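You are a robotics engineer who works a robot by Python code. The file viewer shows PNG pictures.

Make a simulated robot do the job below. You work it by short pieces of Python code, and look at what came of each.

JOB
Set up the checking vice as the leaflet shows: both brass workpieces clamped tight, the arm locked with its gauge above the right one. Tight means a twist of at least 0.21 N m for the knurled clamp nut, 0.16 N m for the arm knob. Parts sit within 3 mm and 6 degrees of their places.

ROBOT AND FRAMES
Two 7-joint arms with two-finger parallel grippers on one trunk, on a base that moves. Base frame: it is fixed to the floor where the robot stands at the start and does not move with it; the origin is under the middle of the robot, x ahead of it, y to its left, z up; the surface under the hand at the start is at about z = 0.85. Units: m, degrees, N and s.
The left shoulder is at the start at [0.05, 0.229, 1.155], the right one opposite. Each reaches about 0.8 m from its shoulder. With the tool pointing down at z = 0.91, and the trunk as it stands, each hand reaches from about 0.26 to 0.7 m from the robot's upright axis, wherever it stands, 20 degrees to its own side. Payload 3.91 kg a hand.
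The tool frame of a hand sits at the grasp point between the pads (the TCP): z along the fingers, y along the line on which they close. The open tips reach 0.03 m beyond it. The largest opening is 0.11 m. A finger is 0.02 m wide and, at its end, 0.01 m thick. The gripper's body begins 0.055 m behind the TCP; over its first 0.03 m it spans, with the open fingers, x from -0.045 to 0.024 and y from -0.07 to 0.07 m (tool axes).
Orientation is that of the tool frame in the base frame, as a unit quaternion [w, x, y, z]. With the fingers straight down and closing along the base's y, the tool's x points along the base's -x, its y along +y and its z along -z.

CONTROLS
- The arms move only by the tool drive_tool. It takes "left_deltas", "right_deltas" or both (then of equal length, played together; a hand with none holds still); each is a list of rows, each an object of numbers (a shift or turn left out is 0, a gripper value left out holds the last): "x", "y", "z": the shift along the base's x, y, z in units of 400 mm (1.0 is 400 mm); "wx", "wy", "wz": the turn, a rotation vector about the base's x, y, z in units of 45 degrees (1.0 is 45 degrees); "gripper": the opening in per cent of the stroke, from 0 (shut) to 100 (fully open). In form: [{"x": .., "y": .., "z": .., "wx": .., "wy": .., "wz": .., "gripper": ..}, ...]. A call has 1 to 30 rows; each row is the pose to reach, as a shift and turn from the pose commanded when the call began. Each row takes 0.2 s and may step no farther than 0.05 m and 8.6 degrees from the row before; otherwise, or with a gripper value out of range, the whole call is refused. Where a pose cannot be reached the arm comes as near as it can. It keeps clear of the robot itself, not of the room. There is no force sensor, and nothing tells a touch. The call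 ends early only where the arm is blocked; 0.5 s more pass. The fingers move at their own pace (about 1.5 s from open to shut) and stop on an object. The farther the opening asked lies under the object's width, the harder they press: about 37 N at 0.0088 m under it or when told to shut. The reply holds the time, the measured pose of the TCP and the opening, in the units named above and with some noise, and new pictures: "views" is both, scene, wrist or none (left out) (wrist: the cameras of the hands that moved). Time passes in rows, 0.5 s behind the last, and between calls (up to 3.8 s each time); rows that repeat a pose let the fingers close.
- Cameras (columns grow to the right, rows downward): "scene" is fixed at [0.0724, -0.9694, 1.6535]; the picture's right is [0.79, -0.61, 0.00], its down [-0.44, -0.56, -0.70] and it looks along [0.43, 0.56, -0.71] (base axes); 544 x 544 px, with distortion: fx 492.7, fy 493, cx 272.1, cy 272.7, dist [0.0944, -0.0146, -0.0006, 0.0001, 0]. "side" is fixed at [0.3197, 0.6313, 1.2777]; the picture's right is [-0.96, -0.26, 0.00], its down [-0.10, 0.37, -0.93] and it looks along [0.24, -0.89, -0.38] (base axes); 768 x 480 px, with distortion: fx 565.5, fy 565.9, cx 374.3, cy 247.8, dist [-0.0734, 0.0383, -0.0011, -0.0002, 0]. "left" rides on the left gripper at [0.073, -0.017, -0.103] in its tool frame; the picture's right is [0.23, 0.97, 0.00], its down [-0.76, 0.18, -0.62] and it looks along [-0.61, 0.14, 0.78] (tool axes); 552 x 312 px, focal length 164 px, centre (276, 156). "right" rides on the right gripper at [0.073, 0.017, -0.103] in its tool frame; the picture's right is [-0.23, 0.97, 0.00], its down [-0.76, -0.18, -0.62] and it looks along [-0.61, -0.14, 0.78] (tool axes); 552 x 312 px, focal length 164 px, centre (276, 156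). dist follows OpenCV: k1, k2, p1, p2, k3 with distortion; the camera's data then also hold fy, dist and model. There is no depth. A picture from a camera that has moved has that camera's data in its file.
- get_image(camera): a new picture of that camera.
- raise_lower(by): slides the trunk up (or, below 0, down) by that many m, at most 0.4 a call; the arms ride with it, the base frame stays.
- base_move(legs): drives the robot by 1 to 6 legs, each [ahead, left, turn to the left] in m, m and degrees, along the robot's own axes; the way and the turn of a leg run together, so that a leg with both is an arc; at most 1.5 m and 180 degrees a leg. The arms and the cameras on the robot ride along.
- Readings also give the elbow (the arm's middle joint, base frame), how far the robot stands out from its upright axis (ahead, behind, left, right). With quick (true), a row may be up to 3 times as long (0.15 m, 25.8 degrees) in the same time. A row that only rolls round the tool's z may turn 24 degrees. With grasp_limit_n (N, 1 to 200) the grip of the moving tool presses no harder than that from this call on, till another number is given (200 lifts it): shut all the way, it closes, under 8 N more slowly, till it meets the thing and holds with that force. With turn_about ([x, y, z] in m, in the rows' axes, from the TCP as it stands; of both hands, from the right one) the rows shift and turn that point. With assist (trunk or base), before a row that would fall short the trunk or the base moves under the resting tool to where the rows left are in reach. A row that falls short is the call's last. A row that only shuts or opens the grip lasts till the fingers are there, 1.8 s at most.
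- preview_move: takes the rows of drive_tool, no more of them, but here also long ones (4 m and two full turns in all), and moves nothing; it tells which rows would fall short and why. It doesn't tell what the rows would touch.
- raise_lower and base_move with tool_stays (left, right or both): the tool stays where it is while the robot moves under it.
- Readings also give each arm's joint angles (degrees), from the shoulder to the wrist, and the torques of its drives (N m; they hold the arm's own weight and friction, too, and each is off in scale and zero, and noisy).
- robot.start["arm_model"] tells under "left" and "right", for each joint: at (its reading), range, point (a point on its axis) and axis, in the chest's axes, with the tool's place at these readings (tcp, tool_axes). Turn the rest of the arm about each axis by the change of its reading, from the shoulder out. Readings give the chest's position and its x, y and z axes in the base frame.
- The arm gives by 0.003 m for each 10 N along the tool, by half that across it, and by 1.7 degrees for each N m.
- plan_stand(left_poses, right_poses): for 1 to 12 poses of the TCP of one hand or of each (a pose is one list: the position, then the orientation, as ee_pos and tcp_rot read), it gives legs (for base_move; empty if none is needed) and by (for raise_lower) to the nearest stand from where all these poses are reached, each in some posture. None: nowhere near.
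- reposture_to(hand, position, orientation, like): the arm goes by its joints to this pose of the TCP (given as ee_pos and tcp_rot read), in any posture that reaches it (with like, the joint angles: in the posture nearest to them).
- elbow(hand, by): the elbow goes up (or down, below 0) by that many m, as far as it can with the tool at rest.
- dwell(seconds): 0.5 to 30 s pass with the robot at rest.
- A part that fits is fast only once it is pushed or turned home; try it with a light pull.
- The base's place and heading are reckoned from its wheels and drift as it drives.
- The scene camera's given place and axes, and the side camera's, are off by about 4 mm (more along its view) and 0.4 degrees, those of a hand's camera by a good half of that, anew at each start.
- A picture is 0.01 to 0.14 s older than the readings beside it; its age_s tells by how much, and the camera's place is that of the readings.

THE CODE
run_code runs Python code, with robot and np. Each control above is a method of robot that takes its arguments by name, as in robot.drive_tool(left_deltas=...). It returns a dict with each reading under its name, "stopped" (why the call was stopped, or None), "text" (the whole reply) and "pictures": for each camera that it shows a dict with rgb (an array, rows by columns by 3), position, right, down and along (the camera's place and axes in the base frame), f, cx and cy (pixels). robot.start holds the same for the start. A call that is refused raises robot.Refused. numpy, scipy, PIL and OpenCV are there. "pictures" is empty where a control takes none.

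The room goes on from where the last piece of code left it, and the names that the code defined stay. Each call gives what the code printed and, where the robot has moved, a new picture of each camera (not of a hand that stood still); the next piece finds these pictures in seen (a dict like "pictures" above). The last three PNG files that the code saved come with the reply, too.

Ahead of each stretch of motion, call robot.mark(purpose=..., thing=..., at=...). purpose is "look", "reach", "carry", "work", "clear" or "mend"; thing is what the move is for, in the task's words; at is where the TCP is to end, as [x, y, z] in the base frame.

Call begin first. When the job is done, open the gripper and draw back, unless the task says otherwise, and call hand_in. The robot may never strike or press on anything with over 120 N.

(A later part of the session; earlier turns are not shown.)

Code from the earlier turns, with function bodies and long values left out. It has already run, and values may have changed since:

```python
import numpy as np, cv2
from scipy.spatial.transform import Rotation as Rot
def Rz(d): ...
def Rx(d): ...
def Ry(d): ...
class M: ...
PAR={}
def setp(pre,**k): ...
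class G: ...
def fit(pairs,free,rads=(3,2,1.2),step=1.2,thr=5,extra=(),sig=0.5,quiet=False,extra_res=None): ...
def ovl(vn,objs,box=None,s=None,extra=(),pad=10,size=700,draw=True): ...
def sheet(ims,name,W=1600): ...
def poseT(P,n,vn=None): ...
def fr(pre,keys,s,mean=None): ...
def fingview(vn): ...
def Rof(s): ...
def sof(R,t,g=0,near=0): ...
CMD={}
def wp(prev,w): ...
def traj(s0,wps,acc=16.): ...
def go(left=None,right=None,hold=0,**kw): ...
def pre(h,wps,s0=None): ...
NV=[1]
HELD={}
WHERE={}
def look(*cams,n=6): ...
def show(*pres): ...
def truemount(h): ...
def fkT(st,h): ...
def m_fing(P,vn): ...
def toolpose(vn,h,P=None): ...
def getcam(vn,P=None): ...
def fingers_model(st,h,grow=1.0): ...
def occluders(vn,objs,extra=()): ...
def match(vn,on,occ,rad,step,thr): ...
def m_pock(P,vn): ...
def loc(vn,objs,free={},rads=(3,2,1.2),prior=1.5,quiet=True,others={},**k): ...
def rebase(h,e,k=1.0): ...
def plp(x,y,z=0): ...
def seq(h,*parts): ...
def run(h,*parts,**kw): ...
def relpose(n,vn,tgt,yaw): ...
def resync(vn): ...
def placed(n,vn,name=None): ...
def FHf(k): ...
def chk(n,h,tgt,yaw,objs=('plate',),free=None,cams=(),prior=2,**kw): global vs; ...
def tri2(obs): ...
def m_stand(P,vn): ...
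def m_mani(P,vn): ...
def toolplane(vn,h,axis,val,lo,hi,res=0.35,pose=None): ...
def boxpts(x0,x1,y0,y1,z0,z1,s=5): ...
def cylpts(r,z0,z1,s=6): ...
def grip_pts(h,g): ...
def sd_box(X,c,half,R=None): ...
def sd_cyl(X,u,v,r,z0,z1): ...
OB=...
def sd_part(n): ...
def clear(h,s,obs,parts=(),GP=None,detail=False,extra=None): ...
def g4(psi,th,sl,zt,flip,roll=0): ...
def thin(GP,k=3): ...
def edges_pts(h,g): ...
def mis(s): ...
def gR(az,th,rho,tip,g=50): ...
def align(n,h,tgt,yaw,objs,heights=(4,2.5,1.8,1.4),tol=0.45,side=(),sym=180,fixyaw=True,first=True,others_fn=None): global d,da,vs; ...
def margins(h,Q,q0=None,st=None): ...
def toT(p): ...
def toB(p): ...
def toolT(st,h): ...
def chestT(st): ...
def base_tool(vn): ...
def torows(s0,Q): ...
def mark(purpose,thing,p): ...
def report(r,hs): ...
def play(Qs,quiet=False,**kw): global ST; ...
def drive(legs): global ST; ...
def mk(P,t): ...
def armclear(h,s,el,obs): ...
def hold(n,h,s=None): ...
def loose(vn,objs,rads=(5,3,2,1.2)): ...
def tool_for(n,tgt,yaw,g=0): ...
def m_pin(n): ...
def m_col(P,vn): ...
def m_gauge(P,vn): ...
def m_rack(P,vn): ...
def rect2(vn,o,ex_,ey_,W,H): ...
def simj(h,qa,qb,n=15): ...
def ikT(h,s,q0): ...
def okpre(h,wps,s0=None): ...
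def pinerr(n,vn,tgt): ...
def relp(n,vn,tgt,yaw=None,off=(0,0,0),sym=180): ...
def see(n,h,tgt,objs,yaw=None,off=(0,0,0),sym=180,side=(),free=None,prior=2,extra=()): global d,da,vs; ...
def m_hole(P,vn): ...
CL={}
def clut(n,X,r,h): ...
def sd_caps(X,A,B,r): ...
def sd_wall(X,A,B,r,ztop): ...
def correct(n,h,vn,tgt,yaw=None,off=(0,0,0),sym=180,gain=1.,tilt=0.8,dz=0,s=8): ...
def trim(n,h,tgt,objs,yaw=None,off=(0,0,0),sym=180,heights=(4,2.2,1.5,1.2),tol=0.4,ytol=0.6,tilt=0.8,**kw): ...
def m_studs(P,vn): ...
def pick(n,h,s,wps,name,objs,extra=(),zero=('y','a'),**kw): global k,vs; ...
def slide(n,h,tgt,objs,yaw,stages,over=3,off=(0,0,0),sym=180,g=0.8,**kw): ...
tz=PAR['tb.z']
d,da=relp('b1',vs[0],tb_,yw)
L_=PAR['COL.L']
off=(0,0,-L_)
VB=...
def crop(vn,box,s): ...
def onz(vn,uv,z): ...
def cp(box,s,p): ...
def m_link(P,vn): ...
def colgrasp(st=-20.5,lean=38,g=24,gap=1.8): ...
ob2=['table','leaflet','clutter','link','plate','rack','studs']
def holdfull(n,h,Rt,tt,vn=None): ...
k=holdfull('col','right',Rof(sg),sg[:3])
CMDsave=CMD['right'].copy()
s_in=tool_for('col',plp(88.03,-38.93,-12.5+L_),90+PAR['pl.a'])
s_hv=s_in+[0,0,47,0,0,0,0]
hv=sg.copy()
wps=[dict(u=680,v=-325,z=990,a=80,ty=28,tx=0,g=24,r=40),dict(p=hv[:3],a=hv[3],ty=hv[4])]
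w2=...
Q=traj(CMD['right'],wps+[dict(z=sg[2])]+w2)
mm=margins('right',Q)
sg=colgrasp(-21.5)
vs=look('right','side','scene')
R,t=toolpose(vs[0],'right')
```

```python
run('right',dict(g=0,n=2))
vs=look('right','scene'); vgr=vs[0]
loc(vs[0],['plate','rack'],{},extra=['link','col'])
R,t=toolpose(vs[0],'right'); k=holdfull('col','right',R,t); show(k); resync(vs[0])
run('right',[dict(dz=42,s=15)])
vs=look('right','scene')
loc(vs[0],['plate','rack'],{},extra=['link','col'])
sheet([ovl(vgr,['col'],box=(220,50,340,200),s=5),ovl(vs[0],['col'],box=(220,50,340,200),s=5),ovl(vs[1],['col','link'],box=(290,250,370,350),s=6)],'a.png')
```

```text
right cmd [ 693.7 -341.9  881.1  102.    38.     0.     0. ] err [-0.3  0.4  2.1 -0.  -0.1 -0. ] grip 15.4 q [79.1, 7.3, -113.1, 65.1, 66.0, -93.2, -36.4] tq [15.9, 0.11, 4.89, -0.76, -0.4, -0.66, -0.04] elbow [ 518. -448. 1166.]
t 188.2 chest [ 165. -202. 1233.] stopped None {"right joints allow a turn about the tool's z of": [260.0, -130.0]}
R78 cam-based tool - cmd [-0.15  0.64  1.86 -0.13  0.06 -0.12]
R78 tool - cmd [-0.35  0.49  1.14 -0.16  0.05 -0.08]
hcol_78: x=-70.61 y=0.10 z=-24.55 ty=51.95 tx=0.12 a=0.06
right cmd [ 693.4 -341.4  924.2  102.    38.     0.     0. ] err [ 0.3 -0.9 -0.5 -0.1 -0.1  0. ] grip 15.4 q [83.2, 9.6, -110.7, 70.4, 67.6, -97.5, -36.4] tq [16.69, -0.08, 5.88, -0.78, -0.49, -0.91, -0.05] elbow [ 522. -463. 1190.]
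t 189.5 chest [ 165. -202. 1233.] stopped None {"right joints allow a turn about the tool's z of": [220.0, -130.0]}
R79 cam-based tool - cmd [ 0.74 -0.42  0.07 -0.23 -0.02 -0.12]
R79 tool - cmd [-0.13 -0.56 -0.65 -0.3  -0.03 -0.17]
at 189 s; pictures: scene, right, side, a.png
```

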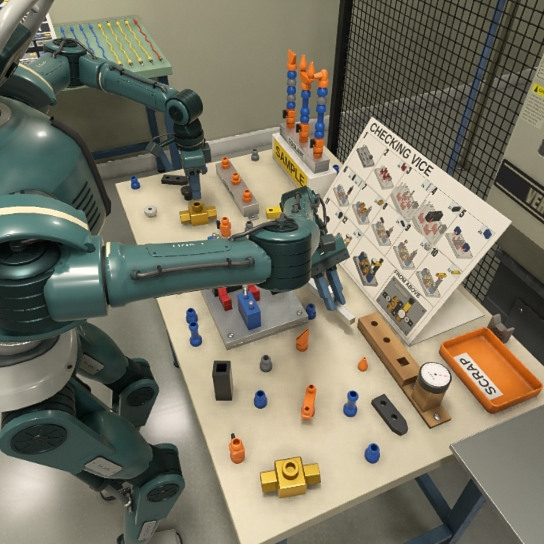

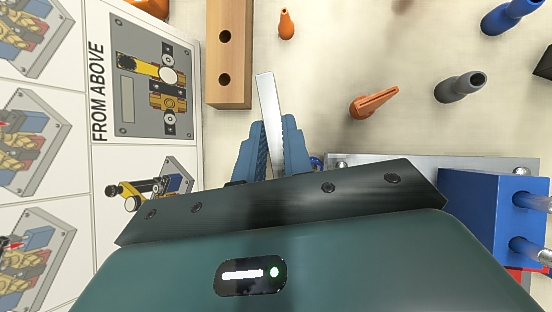

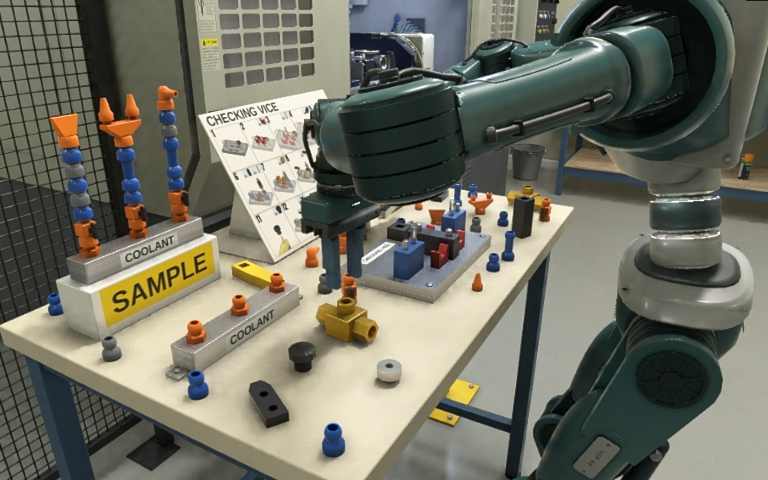

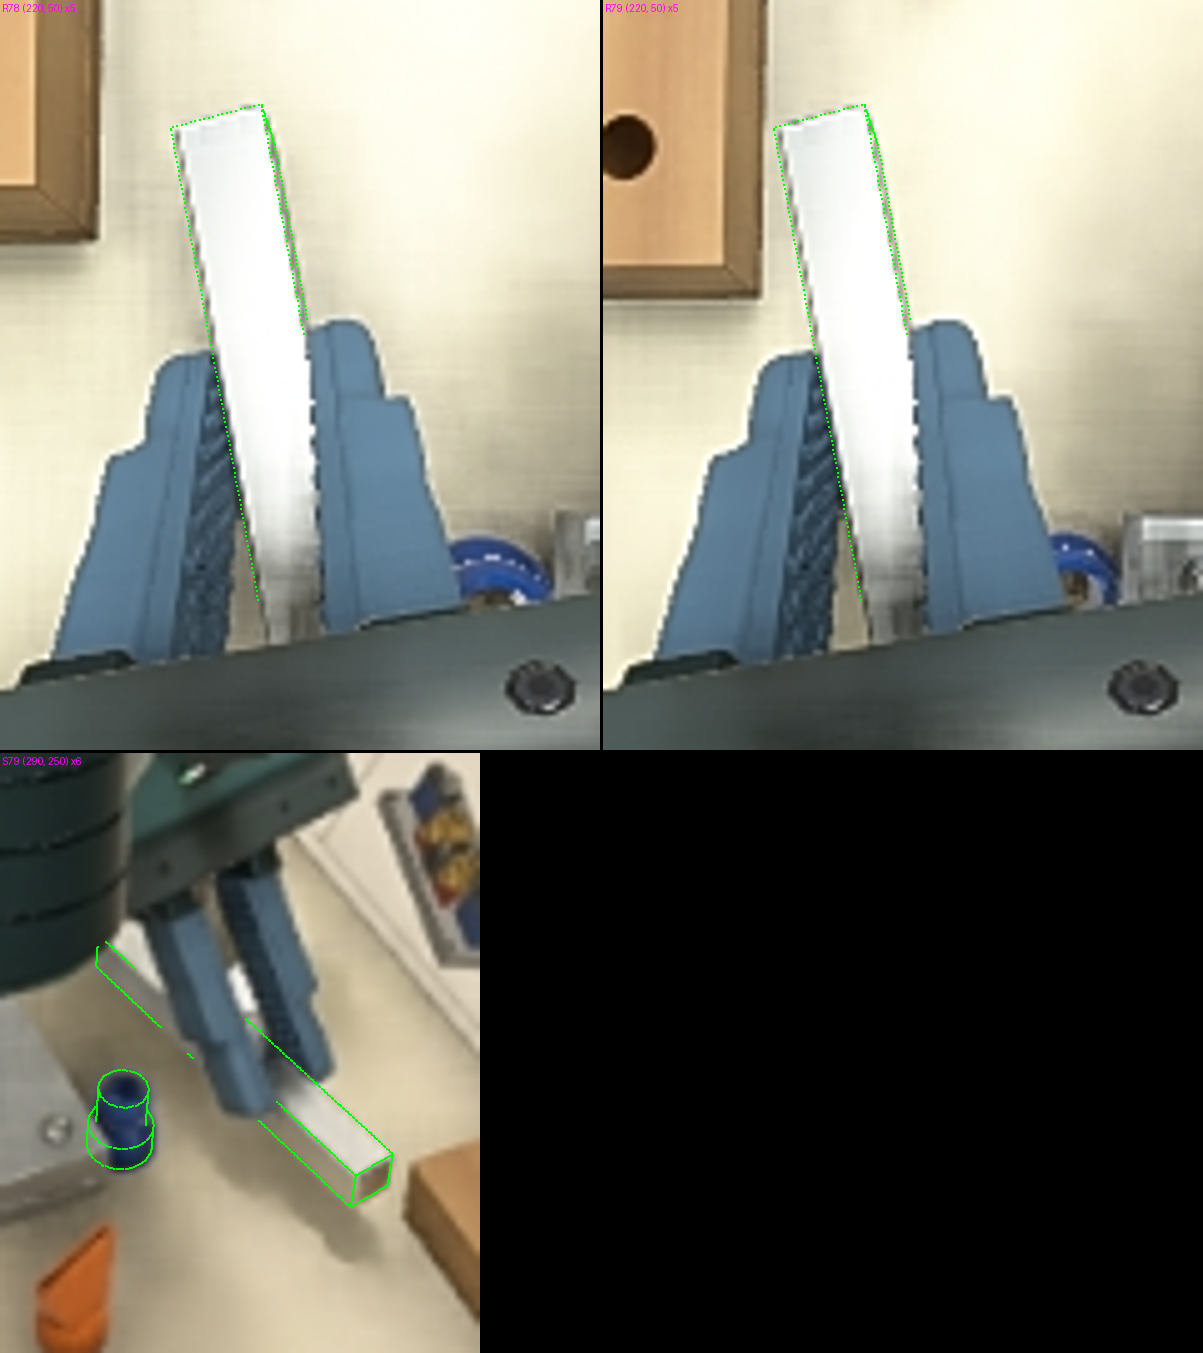

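```python
dn=Rof(CMD['right']).T@np.array([0,0,-0.25]); PAR[k+'.x']+=dn[0]; PAR[k+'.z']+=dn[2]; PAR['COL.w']=15.7; PAR[k+'.y']=0
kcol0=dict((k_,PAR[k_]) for k_ in PAR if k_.startswith(k+'.'))
sock=plp(88.03,-38.93,24); yw=PAR['pl.a']+90
s_hv=tool_for('col',sock+[0,0,L_+11],yw); print(s_hv)
w2=[dict(dz=22,dty=-6,r=20,s=30),dict(p=s_hv[:3]+[8,-10,20],a=s_hv[3],ty=s_hv[4]+6,tx=s_hv[5],r=20,s=36),dict(p=s_hv[:3],ty=s_hv[4],s=12)]
def loadpts(n,pts):
    h,k_=HELD[n]; p=G(PAR,k_); Ro=Ry(p.ty)@Rx(p.tx)@np.diag([-1.,1,-1])@Rz(p.a); return pts@Ro.T+np.array([p.x,p.y,p.z])
lp=loadpts('col',boxpts(-8,8,-8,8,-L_,14))
Q=traj(CMD['right'],w2); cl=[clear('right',s,ob2,['b2','fen'],extra=lp,detail=1)[0] for s in Q]; print(cl[::2])
if min(c_[1] for c_ in cl)>8 and okpre('right',w2):
    mark('mend','column',s_in)
    run('right',w2)
    see('col','right',sock,VB,yw,off=off,sym=90,side=('side','scene'),extra=['p1','p2'])
    sheet([ovl(vs[0],['col']+VB,box=(130,0,480,200),extra=['p1','p2'],s=4),ovl(vs[1],['col','plate'],box=(370,190,430,250),s=8),ovl(vs[2],['col','plate'],box=(250,220,320,300),s=8)],'a.png')
```

```text
[ 619.0108 -262.0626  972.2097   89.6096  -51.9493    0.1914    0.    ]
[(('load', 'clutter'), 19.5), (('load', 'rack'), 35.4), (('load', 'link'), 39.8), (('load', 'link'), 30.5), (('load', 'link'), 20.9), (('load', 'link'), 28.6), (('load', 'plate'), 24.7), (('load', 'plate'), 25.2), (('load', 'plate'), 15.2)]
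preview: every row is in reach | my margin 19 err 0.0 end q [ 54.  44. -68.  99. 104. -52. -53.]
right cmd [ 619.  -262.1  972.2   89.6  -51.9    0.2    0. ] err [-0.7  2.1 -1.8 -0.1 -0.1  0.2] grip 15.4 q [58.6, 44.8, -75.0, 98.4, 107.9, -48.1, -55.2] tq [13.42, 2.26, 8.29, 2.65, 0.92, 0.75, -0.08] elbow [ 419. -632. 1121.]
t 193.4 chest [ 165. -203. 1237.] stopped None {"right joints allow a turn about the tool's z of": [260.0, -120.0]}
R80 cam-based tool - cmd [-0.68  0.86 -1.43 -0.18  0.04  0.15]
R80 tool - cmd [ 0.13 -0.19 -2.44  0.09  0.   -0.02]
   col minus target [ 0.1  -0.19  8.56] yaw 0.07 up axis [-0.01  0.  ]
at 193 s; pictures: scene, right, side, a.png
```

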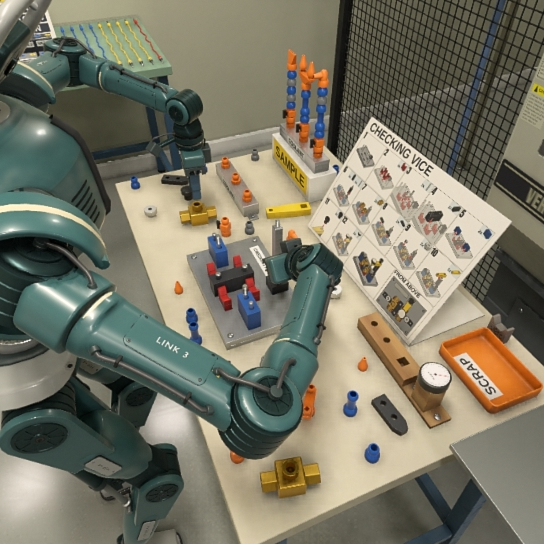

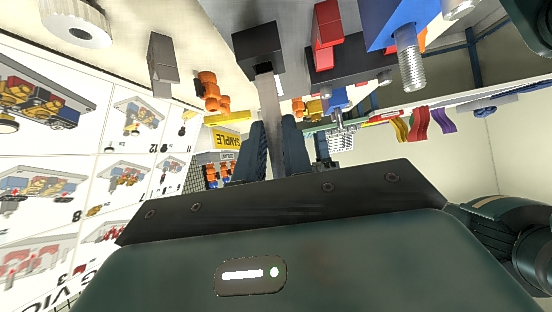

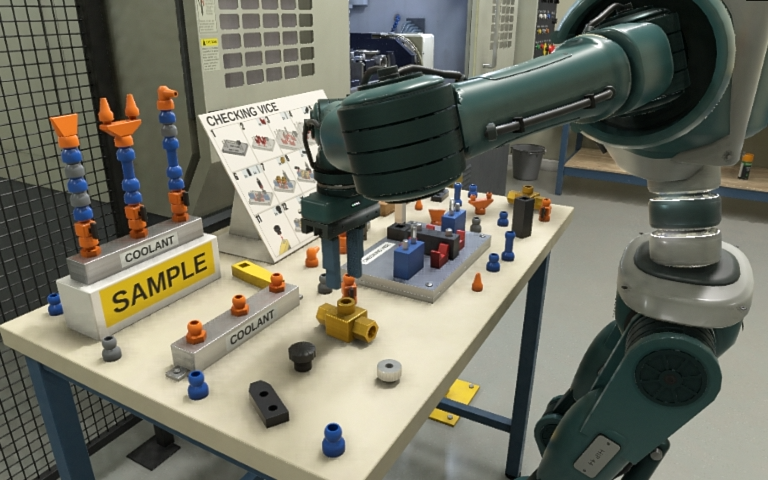

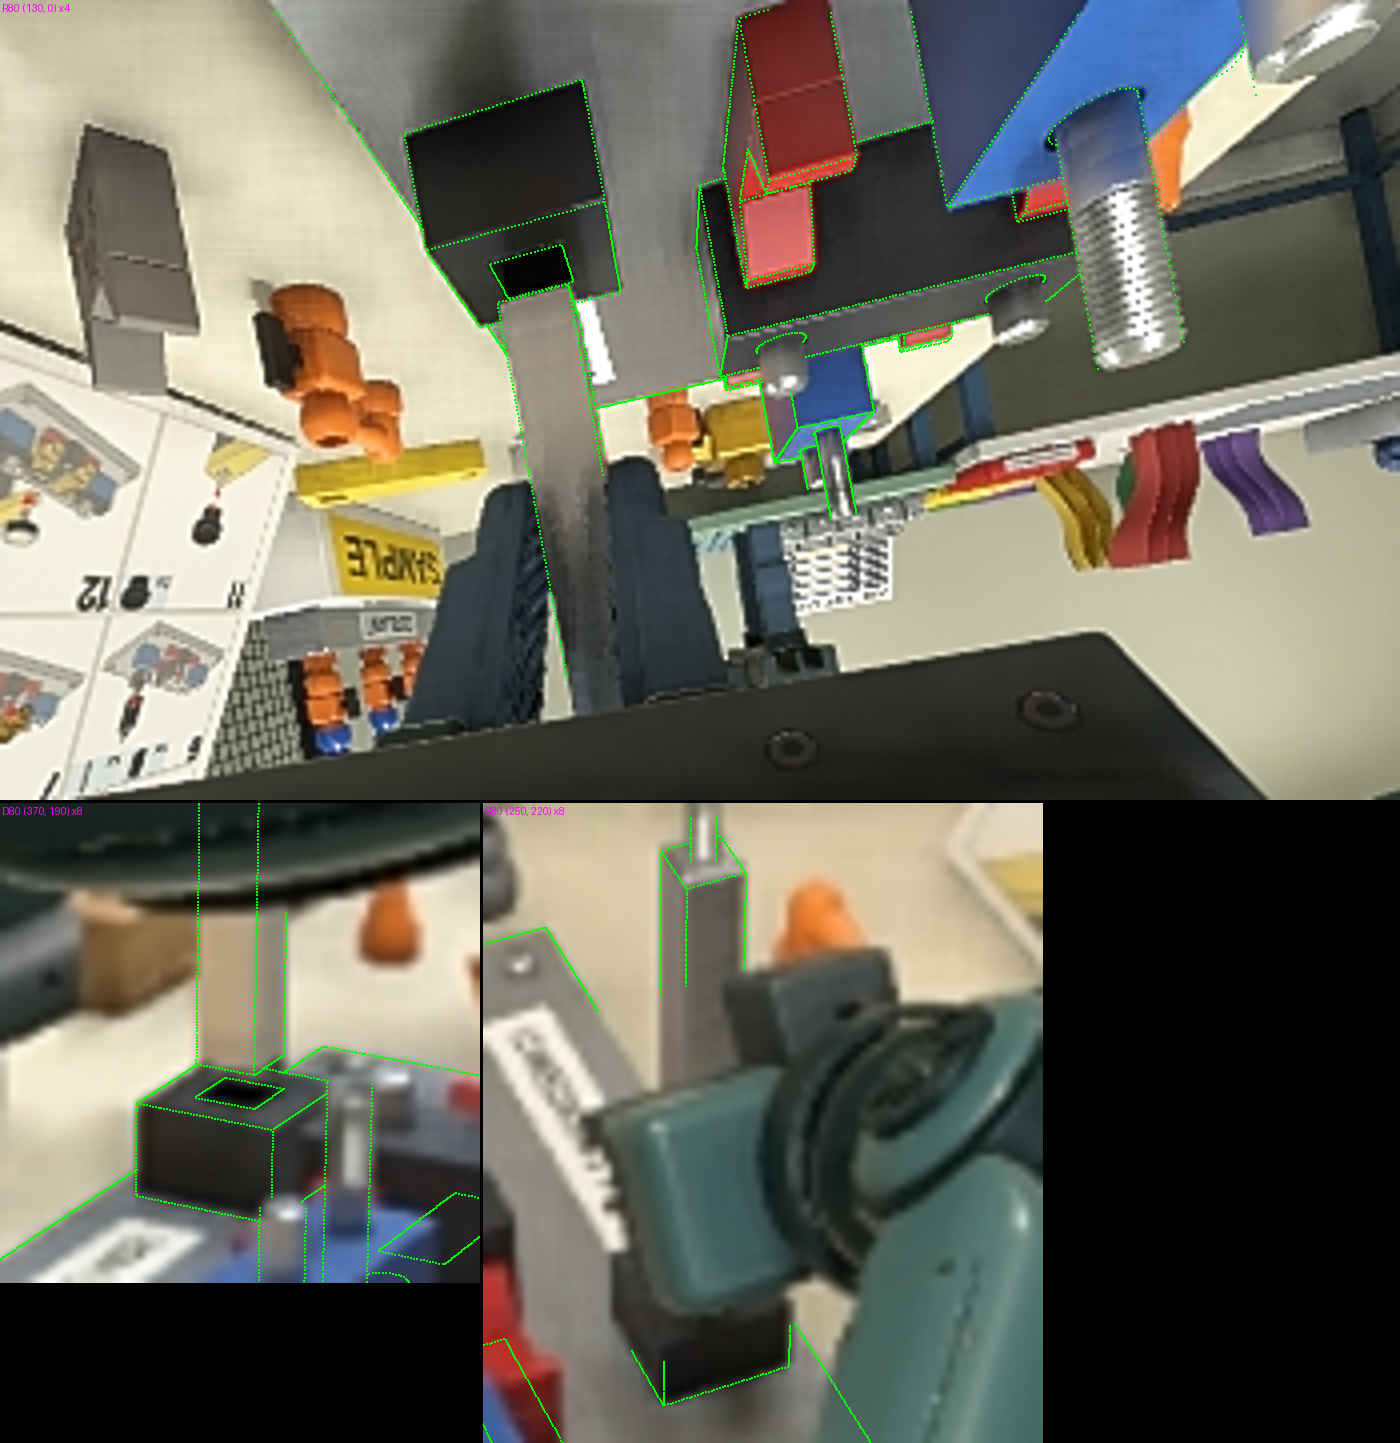

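```python
run('right',[dict(dz=-d[2]+2.5,s=5)],quiet=True)
see('col','right',sock,VB,yw,off=off,sym=90,extra=['p1','p2'])
if np.abs(d[:2]).max()>0.45: print(trim('col','right',sock,VB,yw,off,90,heights=(2,1.5,1.2),tol=0.35,tilt=0,extra=['p1','p2']))
if np.abs(d[:2]).max()<0.5:
    run('right',[dict(dz=-d[2]-6,s=4)])
    see('col','right',sock,VB,yw,off=off,sym=90,side=('side','scene'),prior=3,extra=['p1','p2'])
sheet([ovl(vs[0],['col']+VB,box=(210,10,340,160),extra=['p1','p2'],s=6),crop(vs[0],(210,10,340,160),6)],'a.png')
```

```text
R81 cam-based tool - cmd [ 0.52  0.74 -0.7  -0.27  0.22  0.33]
R81 tool - cmd [ 0.86 -0.3  -2.11  0.1  -0.02  0.  ]
   col minus target [ 0.82 -0.27  2.85] yaw 0.1 up axis [-0.   -0.02]
R82 cam-based tool - cmd [ 1.25  1.21 -0.56 -0.33  0.19  0.35]
R82 tool - cmd [ 1.5  -0.32 -1.81  0.08 -0.02  0.01]
   col minus target [ 0.64 -0.03  2.29] yaw 0.08 up axis [ 0.01 -0.02]
R83 cam-based tool - cmd [ 1.51  1.01 -1.6  -0.35  0.16  0.45]
R83 tool - cmd [ 1.51 -0.53 -2.06  0.09  0.    0.07]
   col minus target [-0.06 -0.23  1.24] yaw 0.15 up axis [0.04 0.  ]
True
right cmd [ 617.6 -261.8  957.3   89.6  -51.9    0.2    0. ] err [ 0.5  0.8 -0.4 -0.2  0.1  0. ] grip 15.4 q [57.0, 44.4, -75.0, 97.3, 107.6, -47.4, -56.9] tq [12.75, 2.28, 7.38, 3.58, 0.84, 0.39, 0.06] elbow [ 415. -634. 1114.]
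t 196.1 chest [ 166. -203. 1237.] stopped None {"right joints allow a turn about the tool's z of": [260.0, -110.0]}
R84 cam-based tool - cmd [ 0.39  1.02 -0.41 -0.27  0.09  0.23]
R84 tool - cmd [ 1.4  -0.96 -1.07  0.21 -0.13 -0.15]
   col minus target [ 0.02 -0.51 -4.96] yaw 0.09 up axis [-0.1  -0.13]
at 196 s; pictures: scene, right, side, a.png
```

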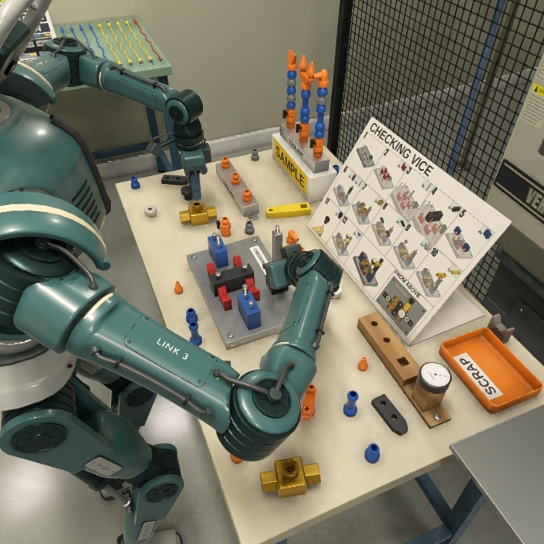

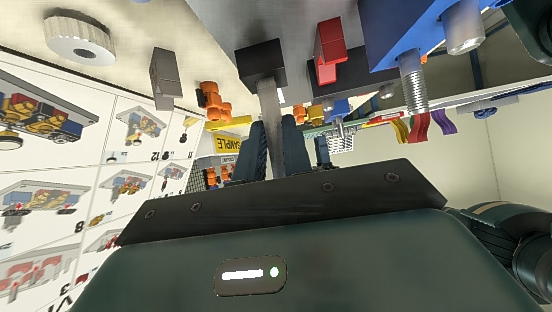

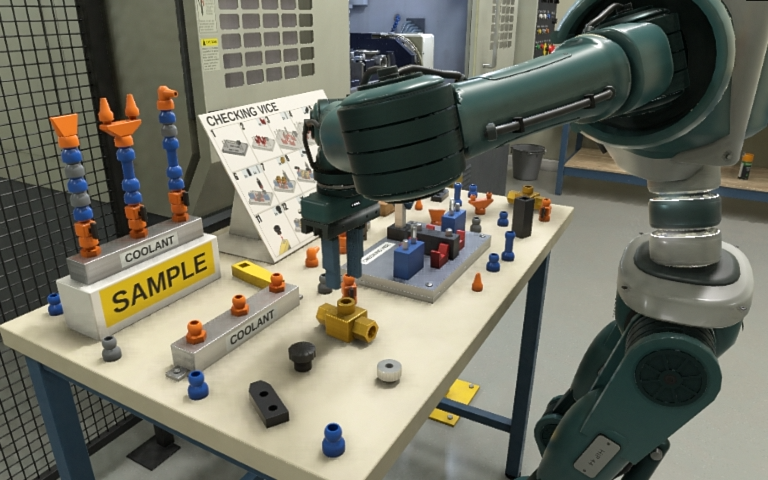

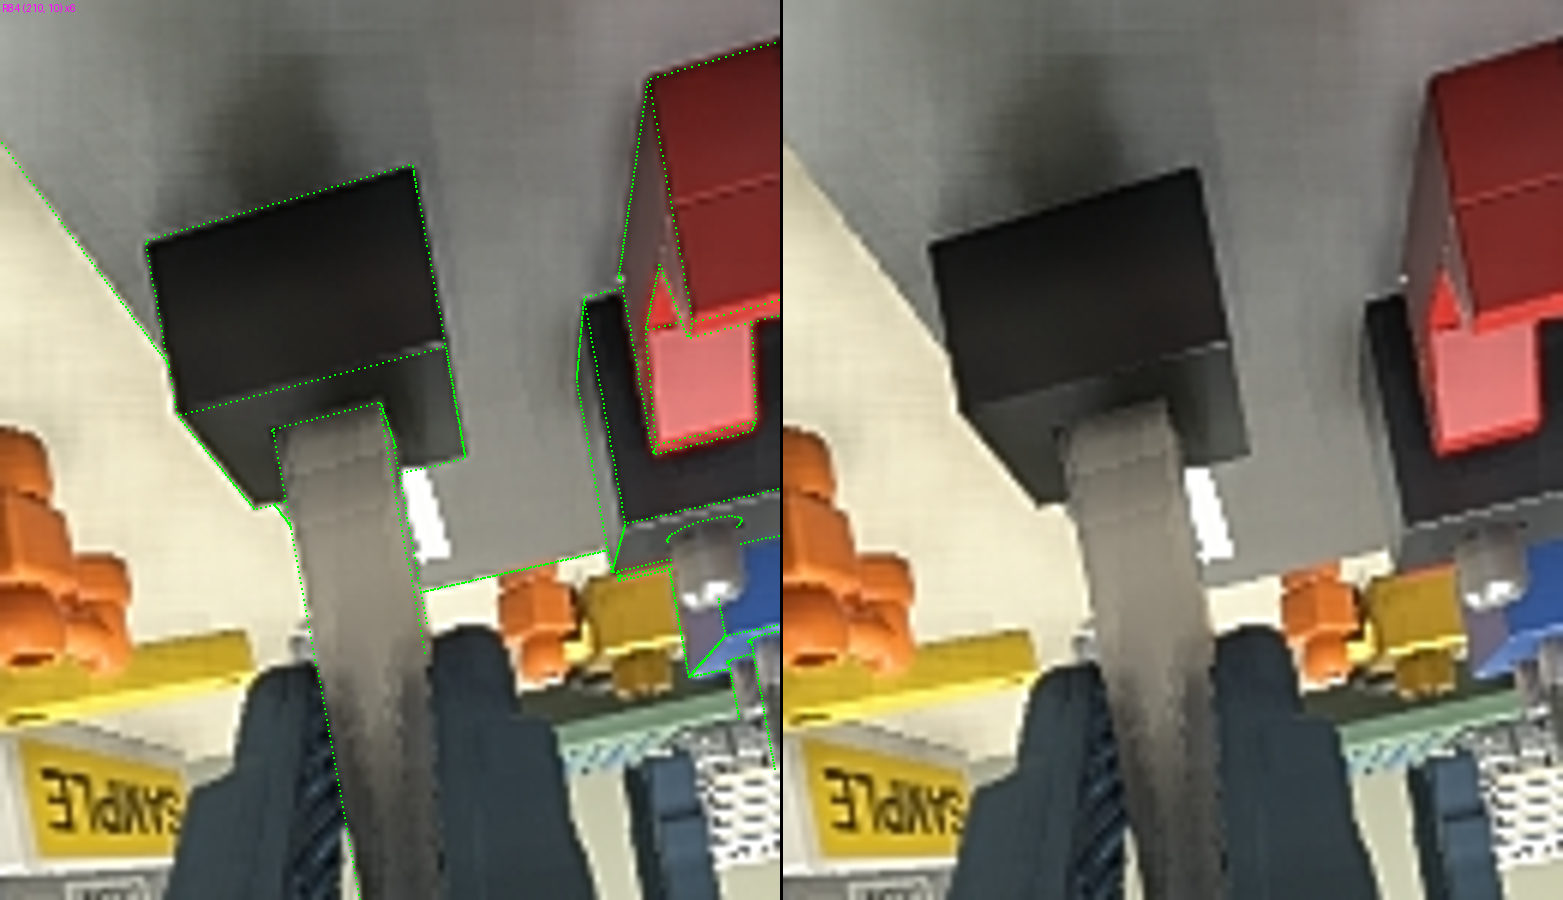

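```python
flo=plp(88.03,-38.93,-12.5)
d,da=relp('col',vs[0],flo,yw,off,90)
ok=slide('col','right',flo,VB,yw,stages=(14,0),over=2.5,off=off,sym=90,extra=['p1','p2'],side=('scene',))
print(ok)
sheet([ovl(vs[0],['col']+VB,box=(210,30,340,180),extra=['p1','p2'],s=6),ovl(vs[1],['col','plate'],box=(250,220,320,310),s=8)],'a.png')
```

```text
col minus target [ 0.02 -0.51 31.54] yaw 0.09 up axis [-0.1  -0.13]
R85 cam-based tool - cmd [ 0.74  1.95  0.77 -0.23  0.16  0.11]
R85 tool - cmd [ 1.31 -0.61  0.04  0.24 -0.04 -0.33]
   col minus target [ 0.08  0.14 15.07] yaw -0.01 up axis [-0.2  -0.04]
right cmd [ 617.6 -261.4  922.2   89.6  -51.9    0.2    0. ] err [ 1.   1.3  2.9  0.1 -0.3 -0.4] grip 15.4 q [53.3, 42.7, -74.9, 93.7, 107.4, -45.9, -61.5] tq [10.07, 1.88, 4.89, 2.52, 0.5, -0.21, 0.01] elbow [ 413. -627. 1099.]
t 197.9 chest [ 165. -203. 1238.] stopped None {"right joints allow a turn about the tool's z of": [270.0, -110.0]}
R86 cam-based tool - cmd [ 0.32  0.85  3.34  0.15 -0.16 -0.34]
R86 tool - cmd [ 1.24 -0.95  2.39 -0.02  0.16 -0.1 ]
   col minus target [-0.12 -0.43 -0.23] yaw -0.09 up axis [-0.06  0.16]
True
at 198 s; pictures: scene, right, side, a.png
```

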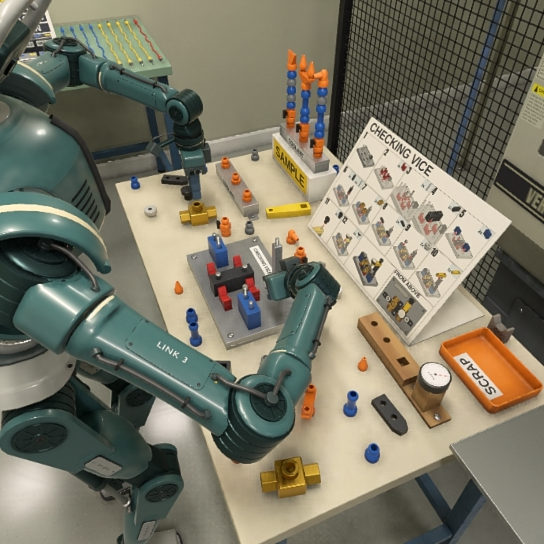

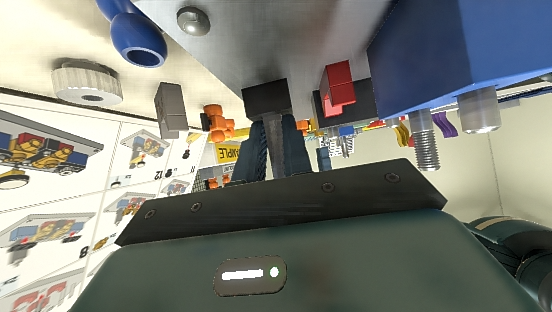

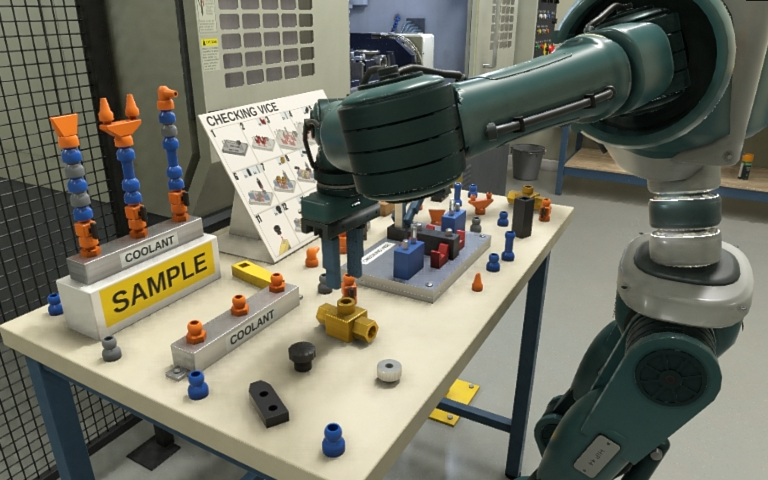

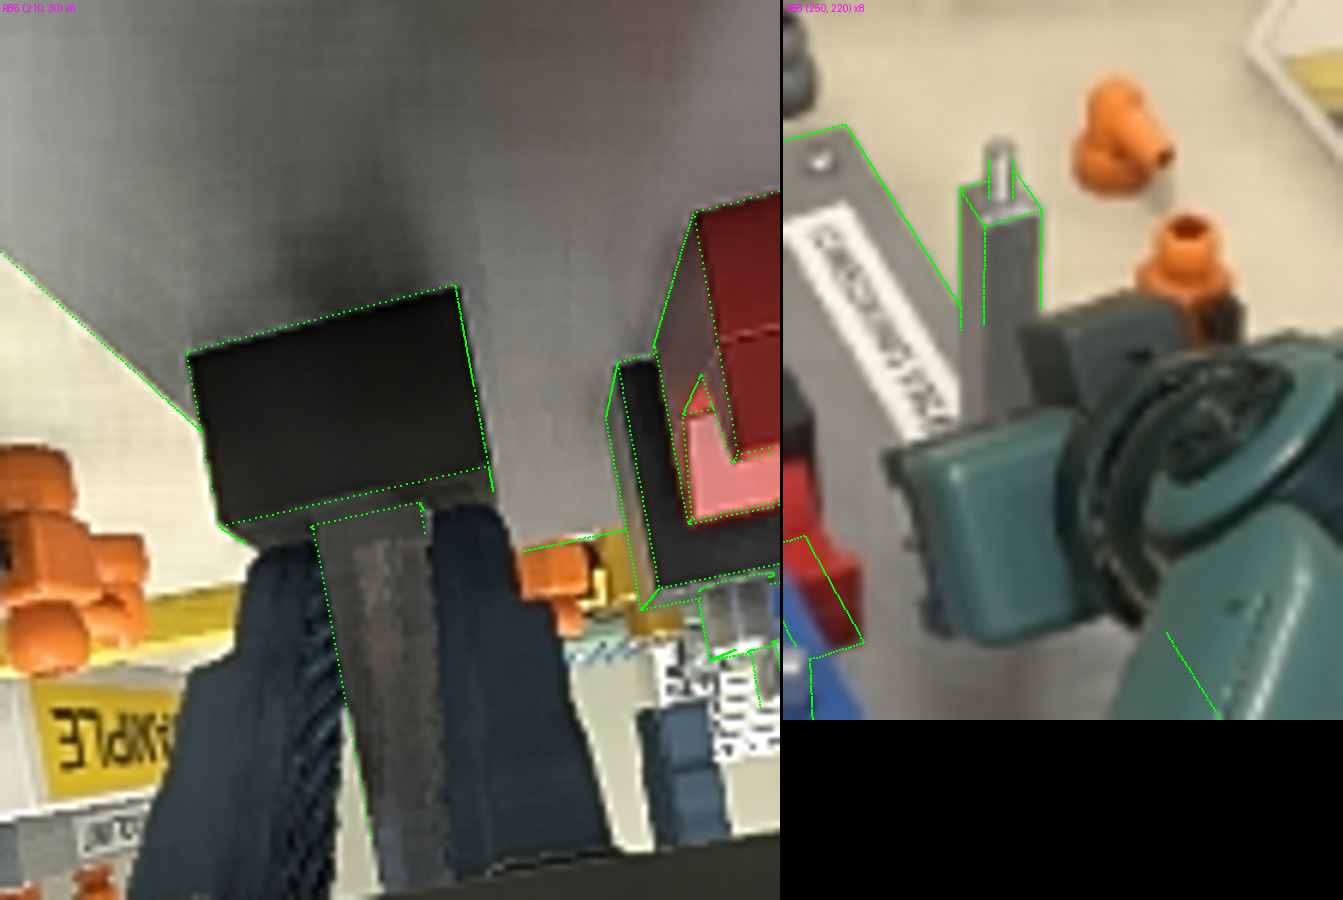

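```python
setp('colp',u=flo[0],v=flo[1],z=flo[2]+L_-tz,a=PAR['pl.a']); WHERE['col']='colp'; HELD.pop('col')
OB['col']=lambda X:sd_box(X,np.array([flo[0],flo[1],935.]),np.array([8,8,77.]),np.eye(3))
c=CMD['right'].copy(); c[6]=27; c[2]+=2.5
lkp=np.array([PAR['linkf.u']+1.2,PAR['linkf.v'],tz+16+30,0,0,0,26])
wps=[dict(dv=-34,dz=26,s=25,r=18),dict(u=645,v=-328,z=975,a=45,ty=-22,tx=0,r=30),dict(u=lkp[0],v=lkp[1],z=945,a=3,ty=0,g=26,r=10),dict(z=925,a=0)]
ob3=ob2+['col']
Q=traj(c,wps); print([clear('right',s,ob3,['b2','fen'],detail=1)[0] for s in Q[2::2]]); print(clear('right',lkp,['table','plate','col','clutter','studs'],['b2','n2'],detail=4))
if okpre('right',wps):
    mark('clear','column',c[:3]+[0,-34,26])
    run('right',dict(g=27,dz=2.5),quiet=True)
    mark('mend','blue coolant link',lkp)
    run('right',wps)
    vs=look('right','side','scene')
    loc(vs[0],VB+['link'],fr('linkf','u v',2),extra=['p1','p2','col'],others={vs[2]:['link']}); show('linkf')
    sheet([ovl(vs[0],['link','plate','col'],box=(200,20,420,180),s=5),ovl(vs[1],['col','plate'],box=(370,140,430,250),s=6)],'a.png')
```

```text
[(('fing', 'col'), 22.1), (('fing', 'col'), 27.3), (('fing', 'col'), 35.8), (('fing', 'col'), 46.8), (('body', 'col'), 42.3), (('body', 'col'), 29.4), (('body', 'col'), 28.3), (('body', 'col'), 24.1), (('fing', 'link'), 16.2)]
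[(('fing', 'plate'), 3.8), (('fing', 'table'), 16.0), (('body', 'col'), 23.1), (('fing', 'clutter'), 34.1)]
preview: every row is in reach | my margin 31 err 0.0 end q [ 75.  29. -91.  86.  77. -81.  58.]
right cmd [ 660.2 -321.2  925.     0.     0.     0.    26. ] err [-0.2  1.1  0.1  0.  -0.2  0.1] grip 26.6 q [71.4, 28.9, -84.9, 86.1, 73.9, -84.9, 57.6] tq [14.35, 0.51, 6.3, 1.47, -0.05, 0.05, -0.08] elbow [ 482. -559. 1147.]
t 202.8 chest [ 166. -202. 1236.] stopped None {"right joints allow a turn about the tool's z of": [120.0, -230.0]}
R87 cam-based tool - cmd [0.17 1.14 0.17 0.02 0.04 0.02]
R87 tool - cmd [ 1.28  0.05 -0.85 -0.12  0.13 -0.1 ]
linkf: u=657.74 v=-320.80
at 203 s; pictures: scene, right, side, a.png
```

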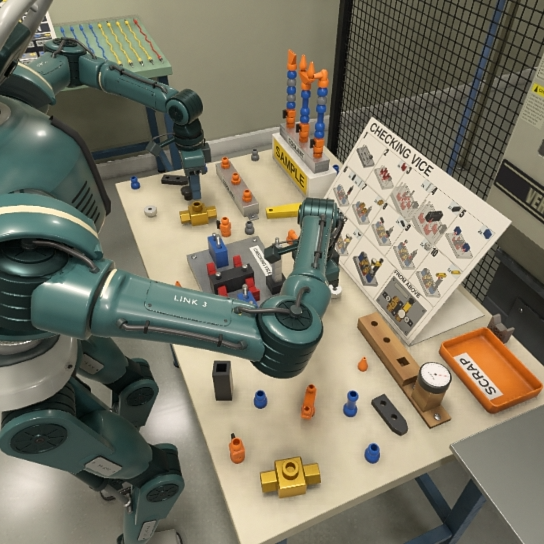

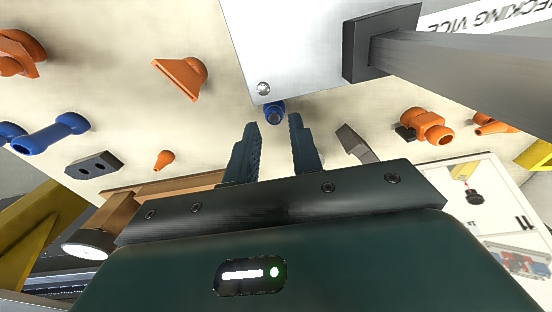

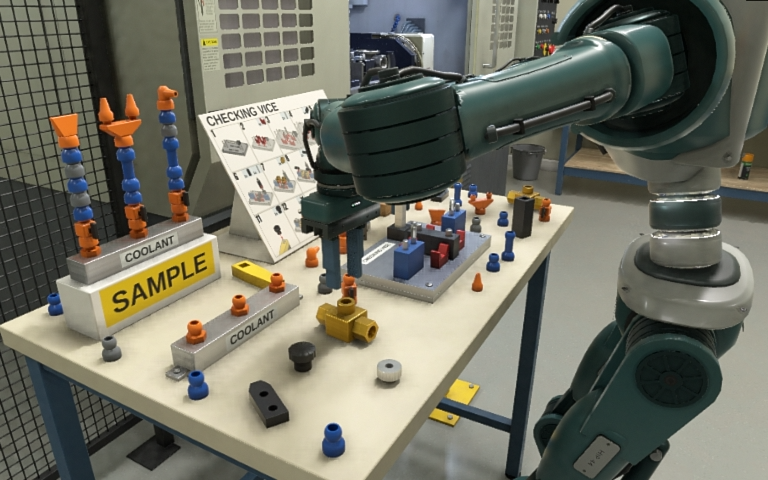

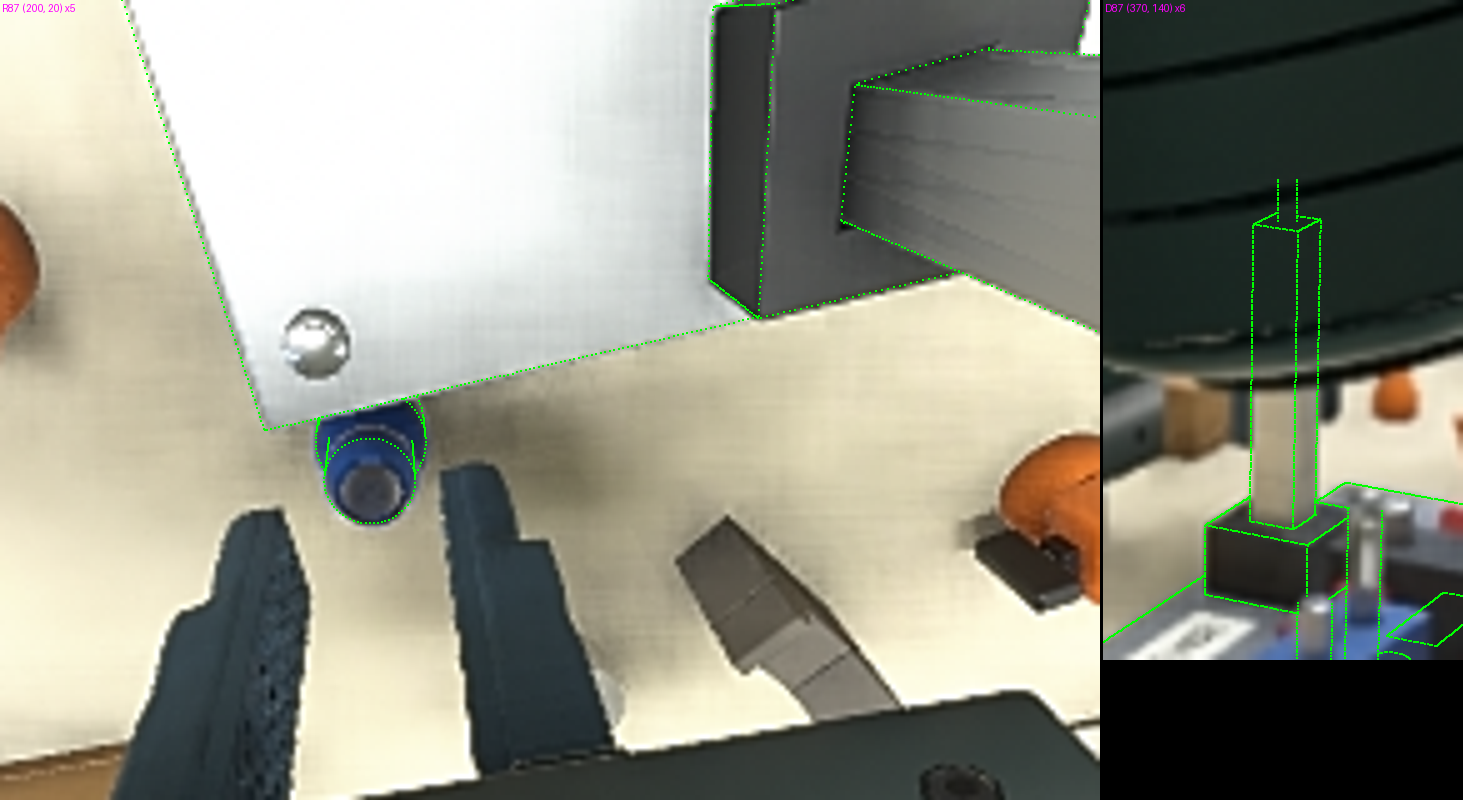

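```python
run('right',[dict(u=658.8,v=-321.0,z=897,g=31,s=14)],quiet=True)
run('right',dict(g=0,n=2),grasp_limit_n=15)
vs=look('right'); loc(vs[0],['plate','link'],fr('linkf','u v',2),extra=['col']); show('linkf')
R,t=toolpose(vs[0],'right'); k=hold('link','right',sof(R,t,0,0)); show(k); resync(vs[0])
sheet([ovl(vs[0],['link','plate'],box=(220,60,340,180),s=6)],'a.png')
```

```text
right cmd [ 658.8 -321.   897.     0.     0.     0.     0. ] err [ 1.8 -0.2 -0.4  0.2 -0.2  0.1] grip 18.6 q [69.2, 28.1, -86.9, 83.9, 72.3, -81.4, 56.9] tq [14.39, 0.69, 6.33, 1.51, 0.05, -0.01, -0.04] elbow [ 481. -558. 1141.]
t 205.2 chest [ 166. -201. 1236.] stopped None {"right joints allow a turn about the tool's z of": [120.0, -230.0]}
R88 cam-based tool - cmd [ 1.76  0.96 -0.    0.07 -0.06 -0.04]
R88 tool - cmd [ 1.55  0.58 -0.47 -0.08  0.15 -0.25]
linkf: u=657.58 v=-320.02
hlink_88: x=2.65 y=0.61 z=46.57 a=0.08 ty=-0.15 tx=0.00
at 205 s; pictures: scene, right, side, a.png
```

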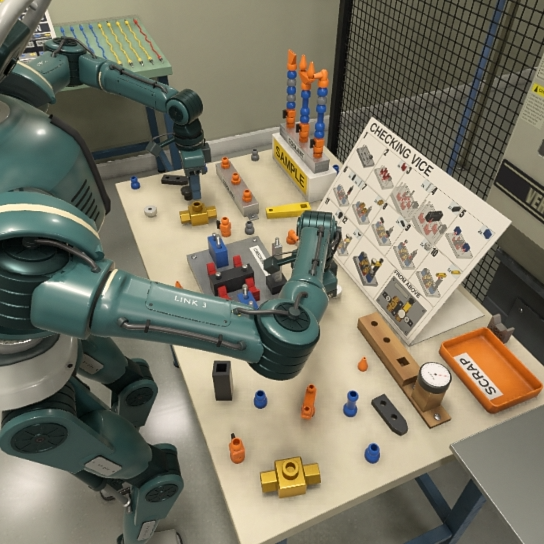

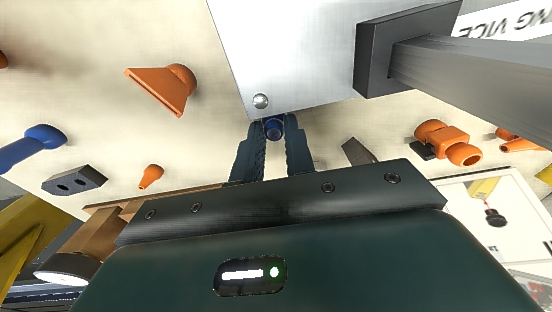

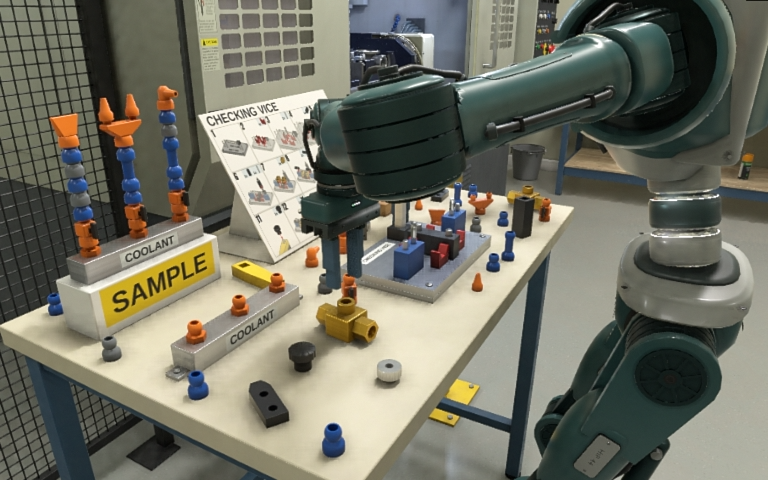

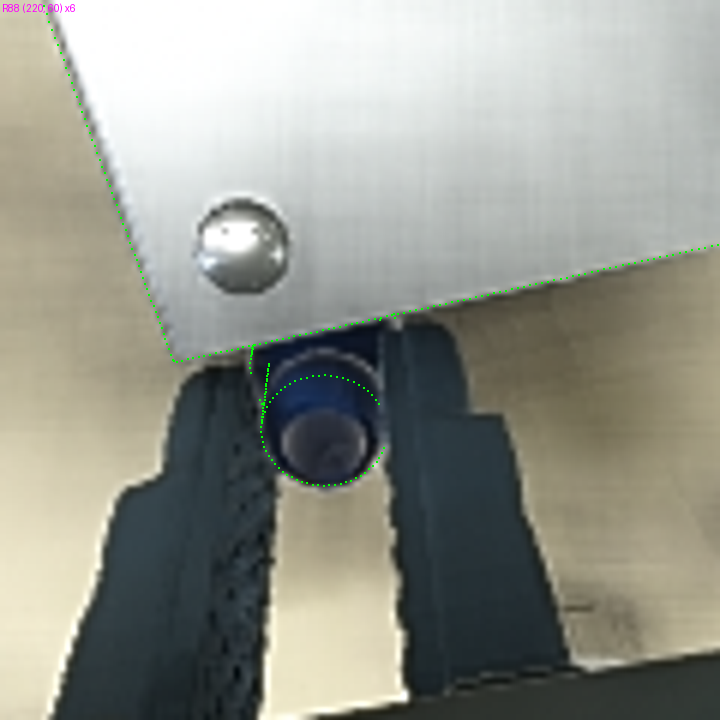

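```python
z0=CMD['right'][2]
mark('mend','blue coolant link',[704,-355.4,z0])
run('right',[dict(du=5,dz=9,s=10,r=5),dict(u=704,v=-355.6,r=6,s=22),dict(z=z0-0.3,s=5)])
vs=look('right','scene'); loc(vs[0],['plate','rack'],{},extra=['col','link']); relp('link',vs[0],np.array([701.7,-355,tz]))
sheet([ovl(vs[0],['link','plate','rack'],box=(160,40,380,190),s=5),crop(vs[0],(240,90,310,160),8)],'a.png')
```

```text
right cmd [ 704.  -355.6  896.2    0.     0.     0.     0. ] err [-3.2  1.3  0.1  0.2 -0.2  0.1] grip 18.6 q [69.9, 27.7, -85.1, 73.4, 74.1, -80.5, 46.4] tq [14.93, 0.61, 5.67, 0.82, 0.04, 0.0, -0.11] elbow [ 485. -557. 1140.]
t 206.6 chest [ 166. -201. 1236.] stopped None {"right joints allow a turn about the tool's z of": [130.0, -220.0]}
R89 cam-based tool - cmd [-3.32  1.67  0.64  0.08 -0.06  0.15]
R89 tool - cmd [-2.09  0.15  0.53  0.04 -0.01  0.11]
   link minus target [-2.44  0.24  0.23] yaw 0 up axis [-0.16 -0.11]
at 207 s; pictures: scene, right, side, a.png
```

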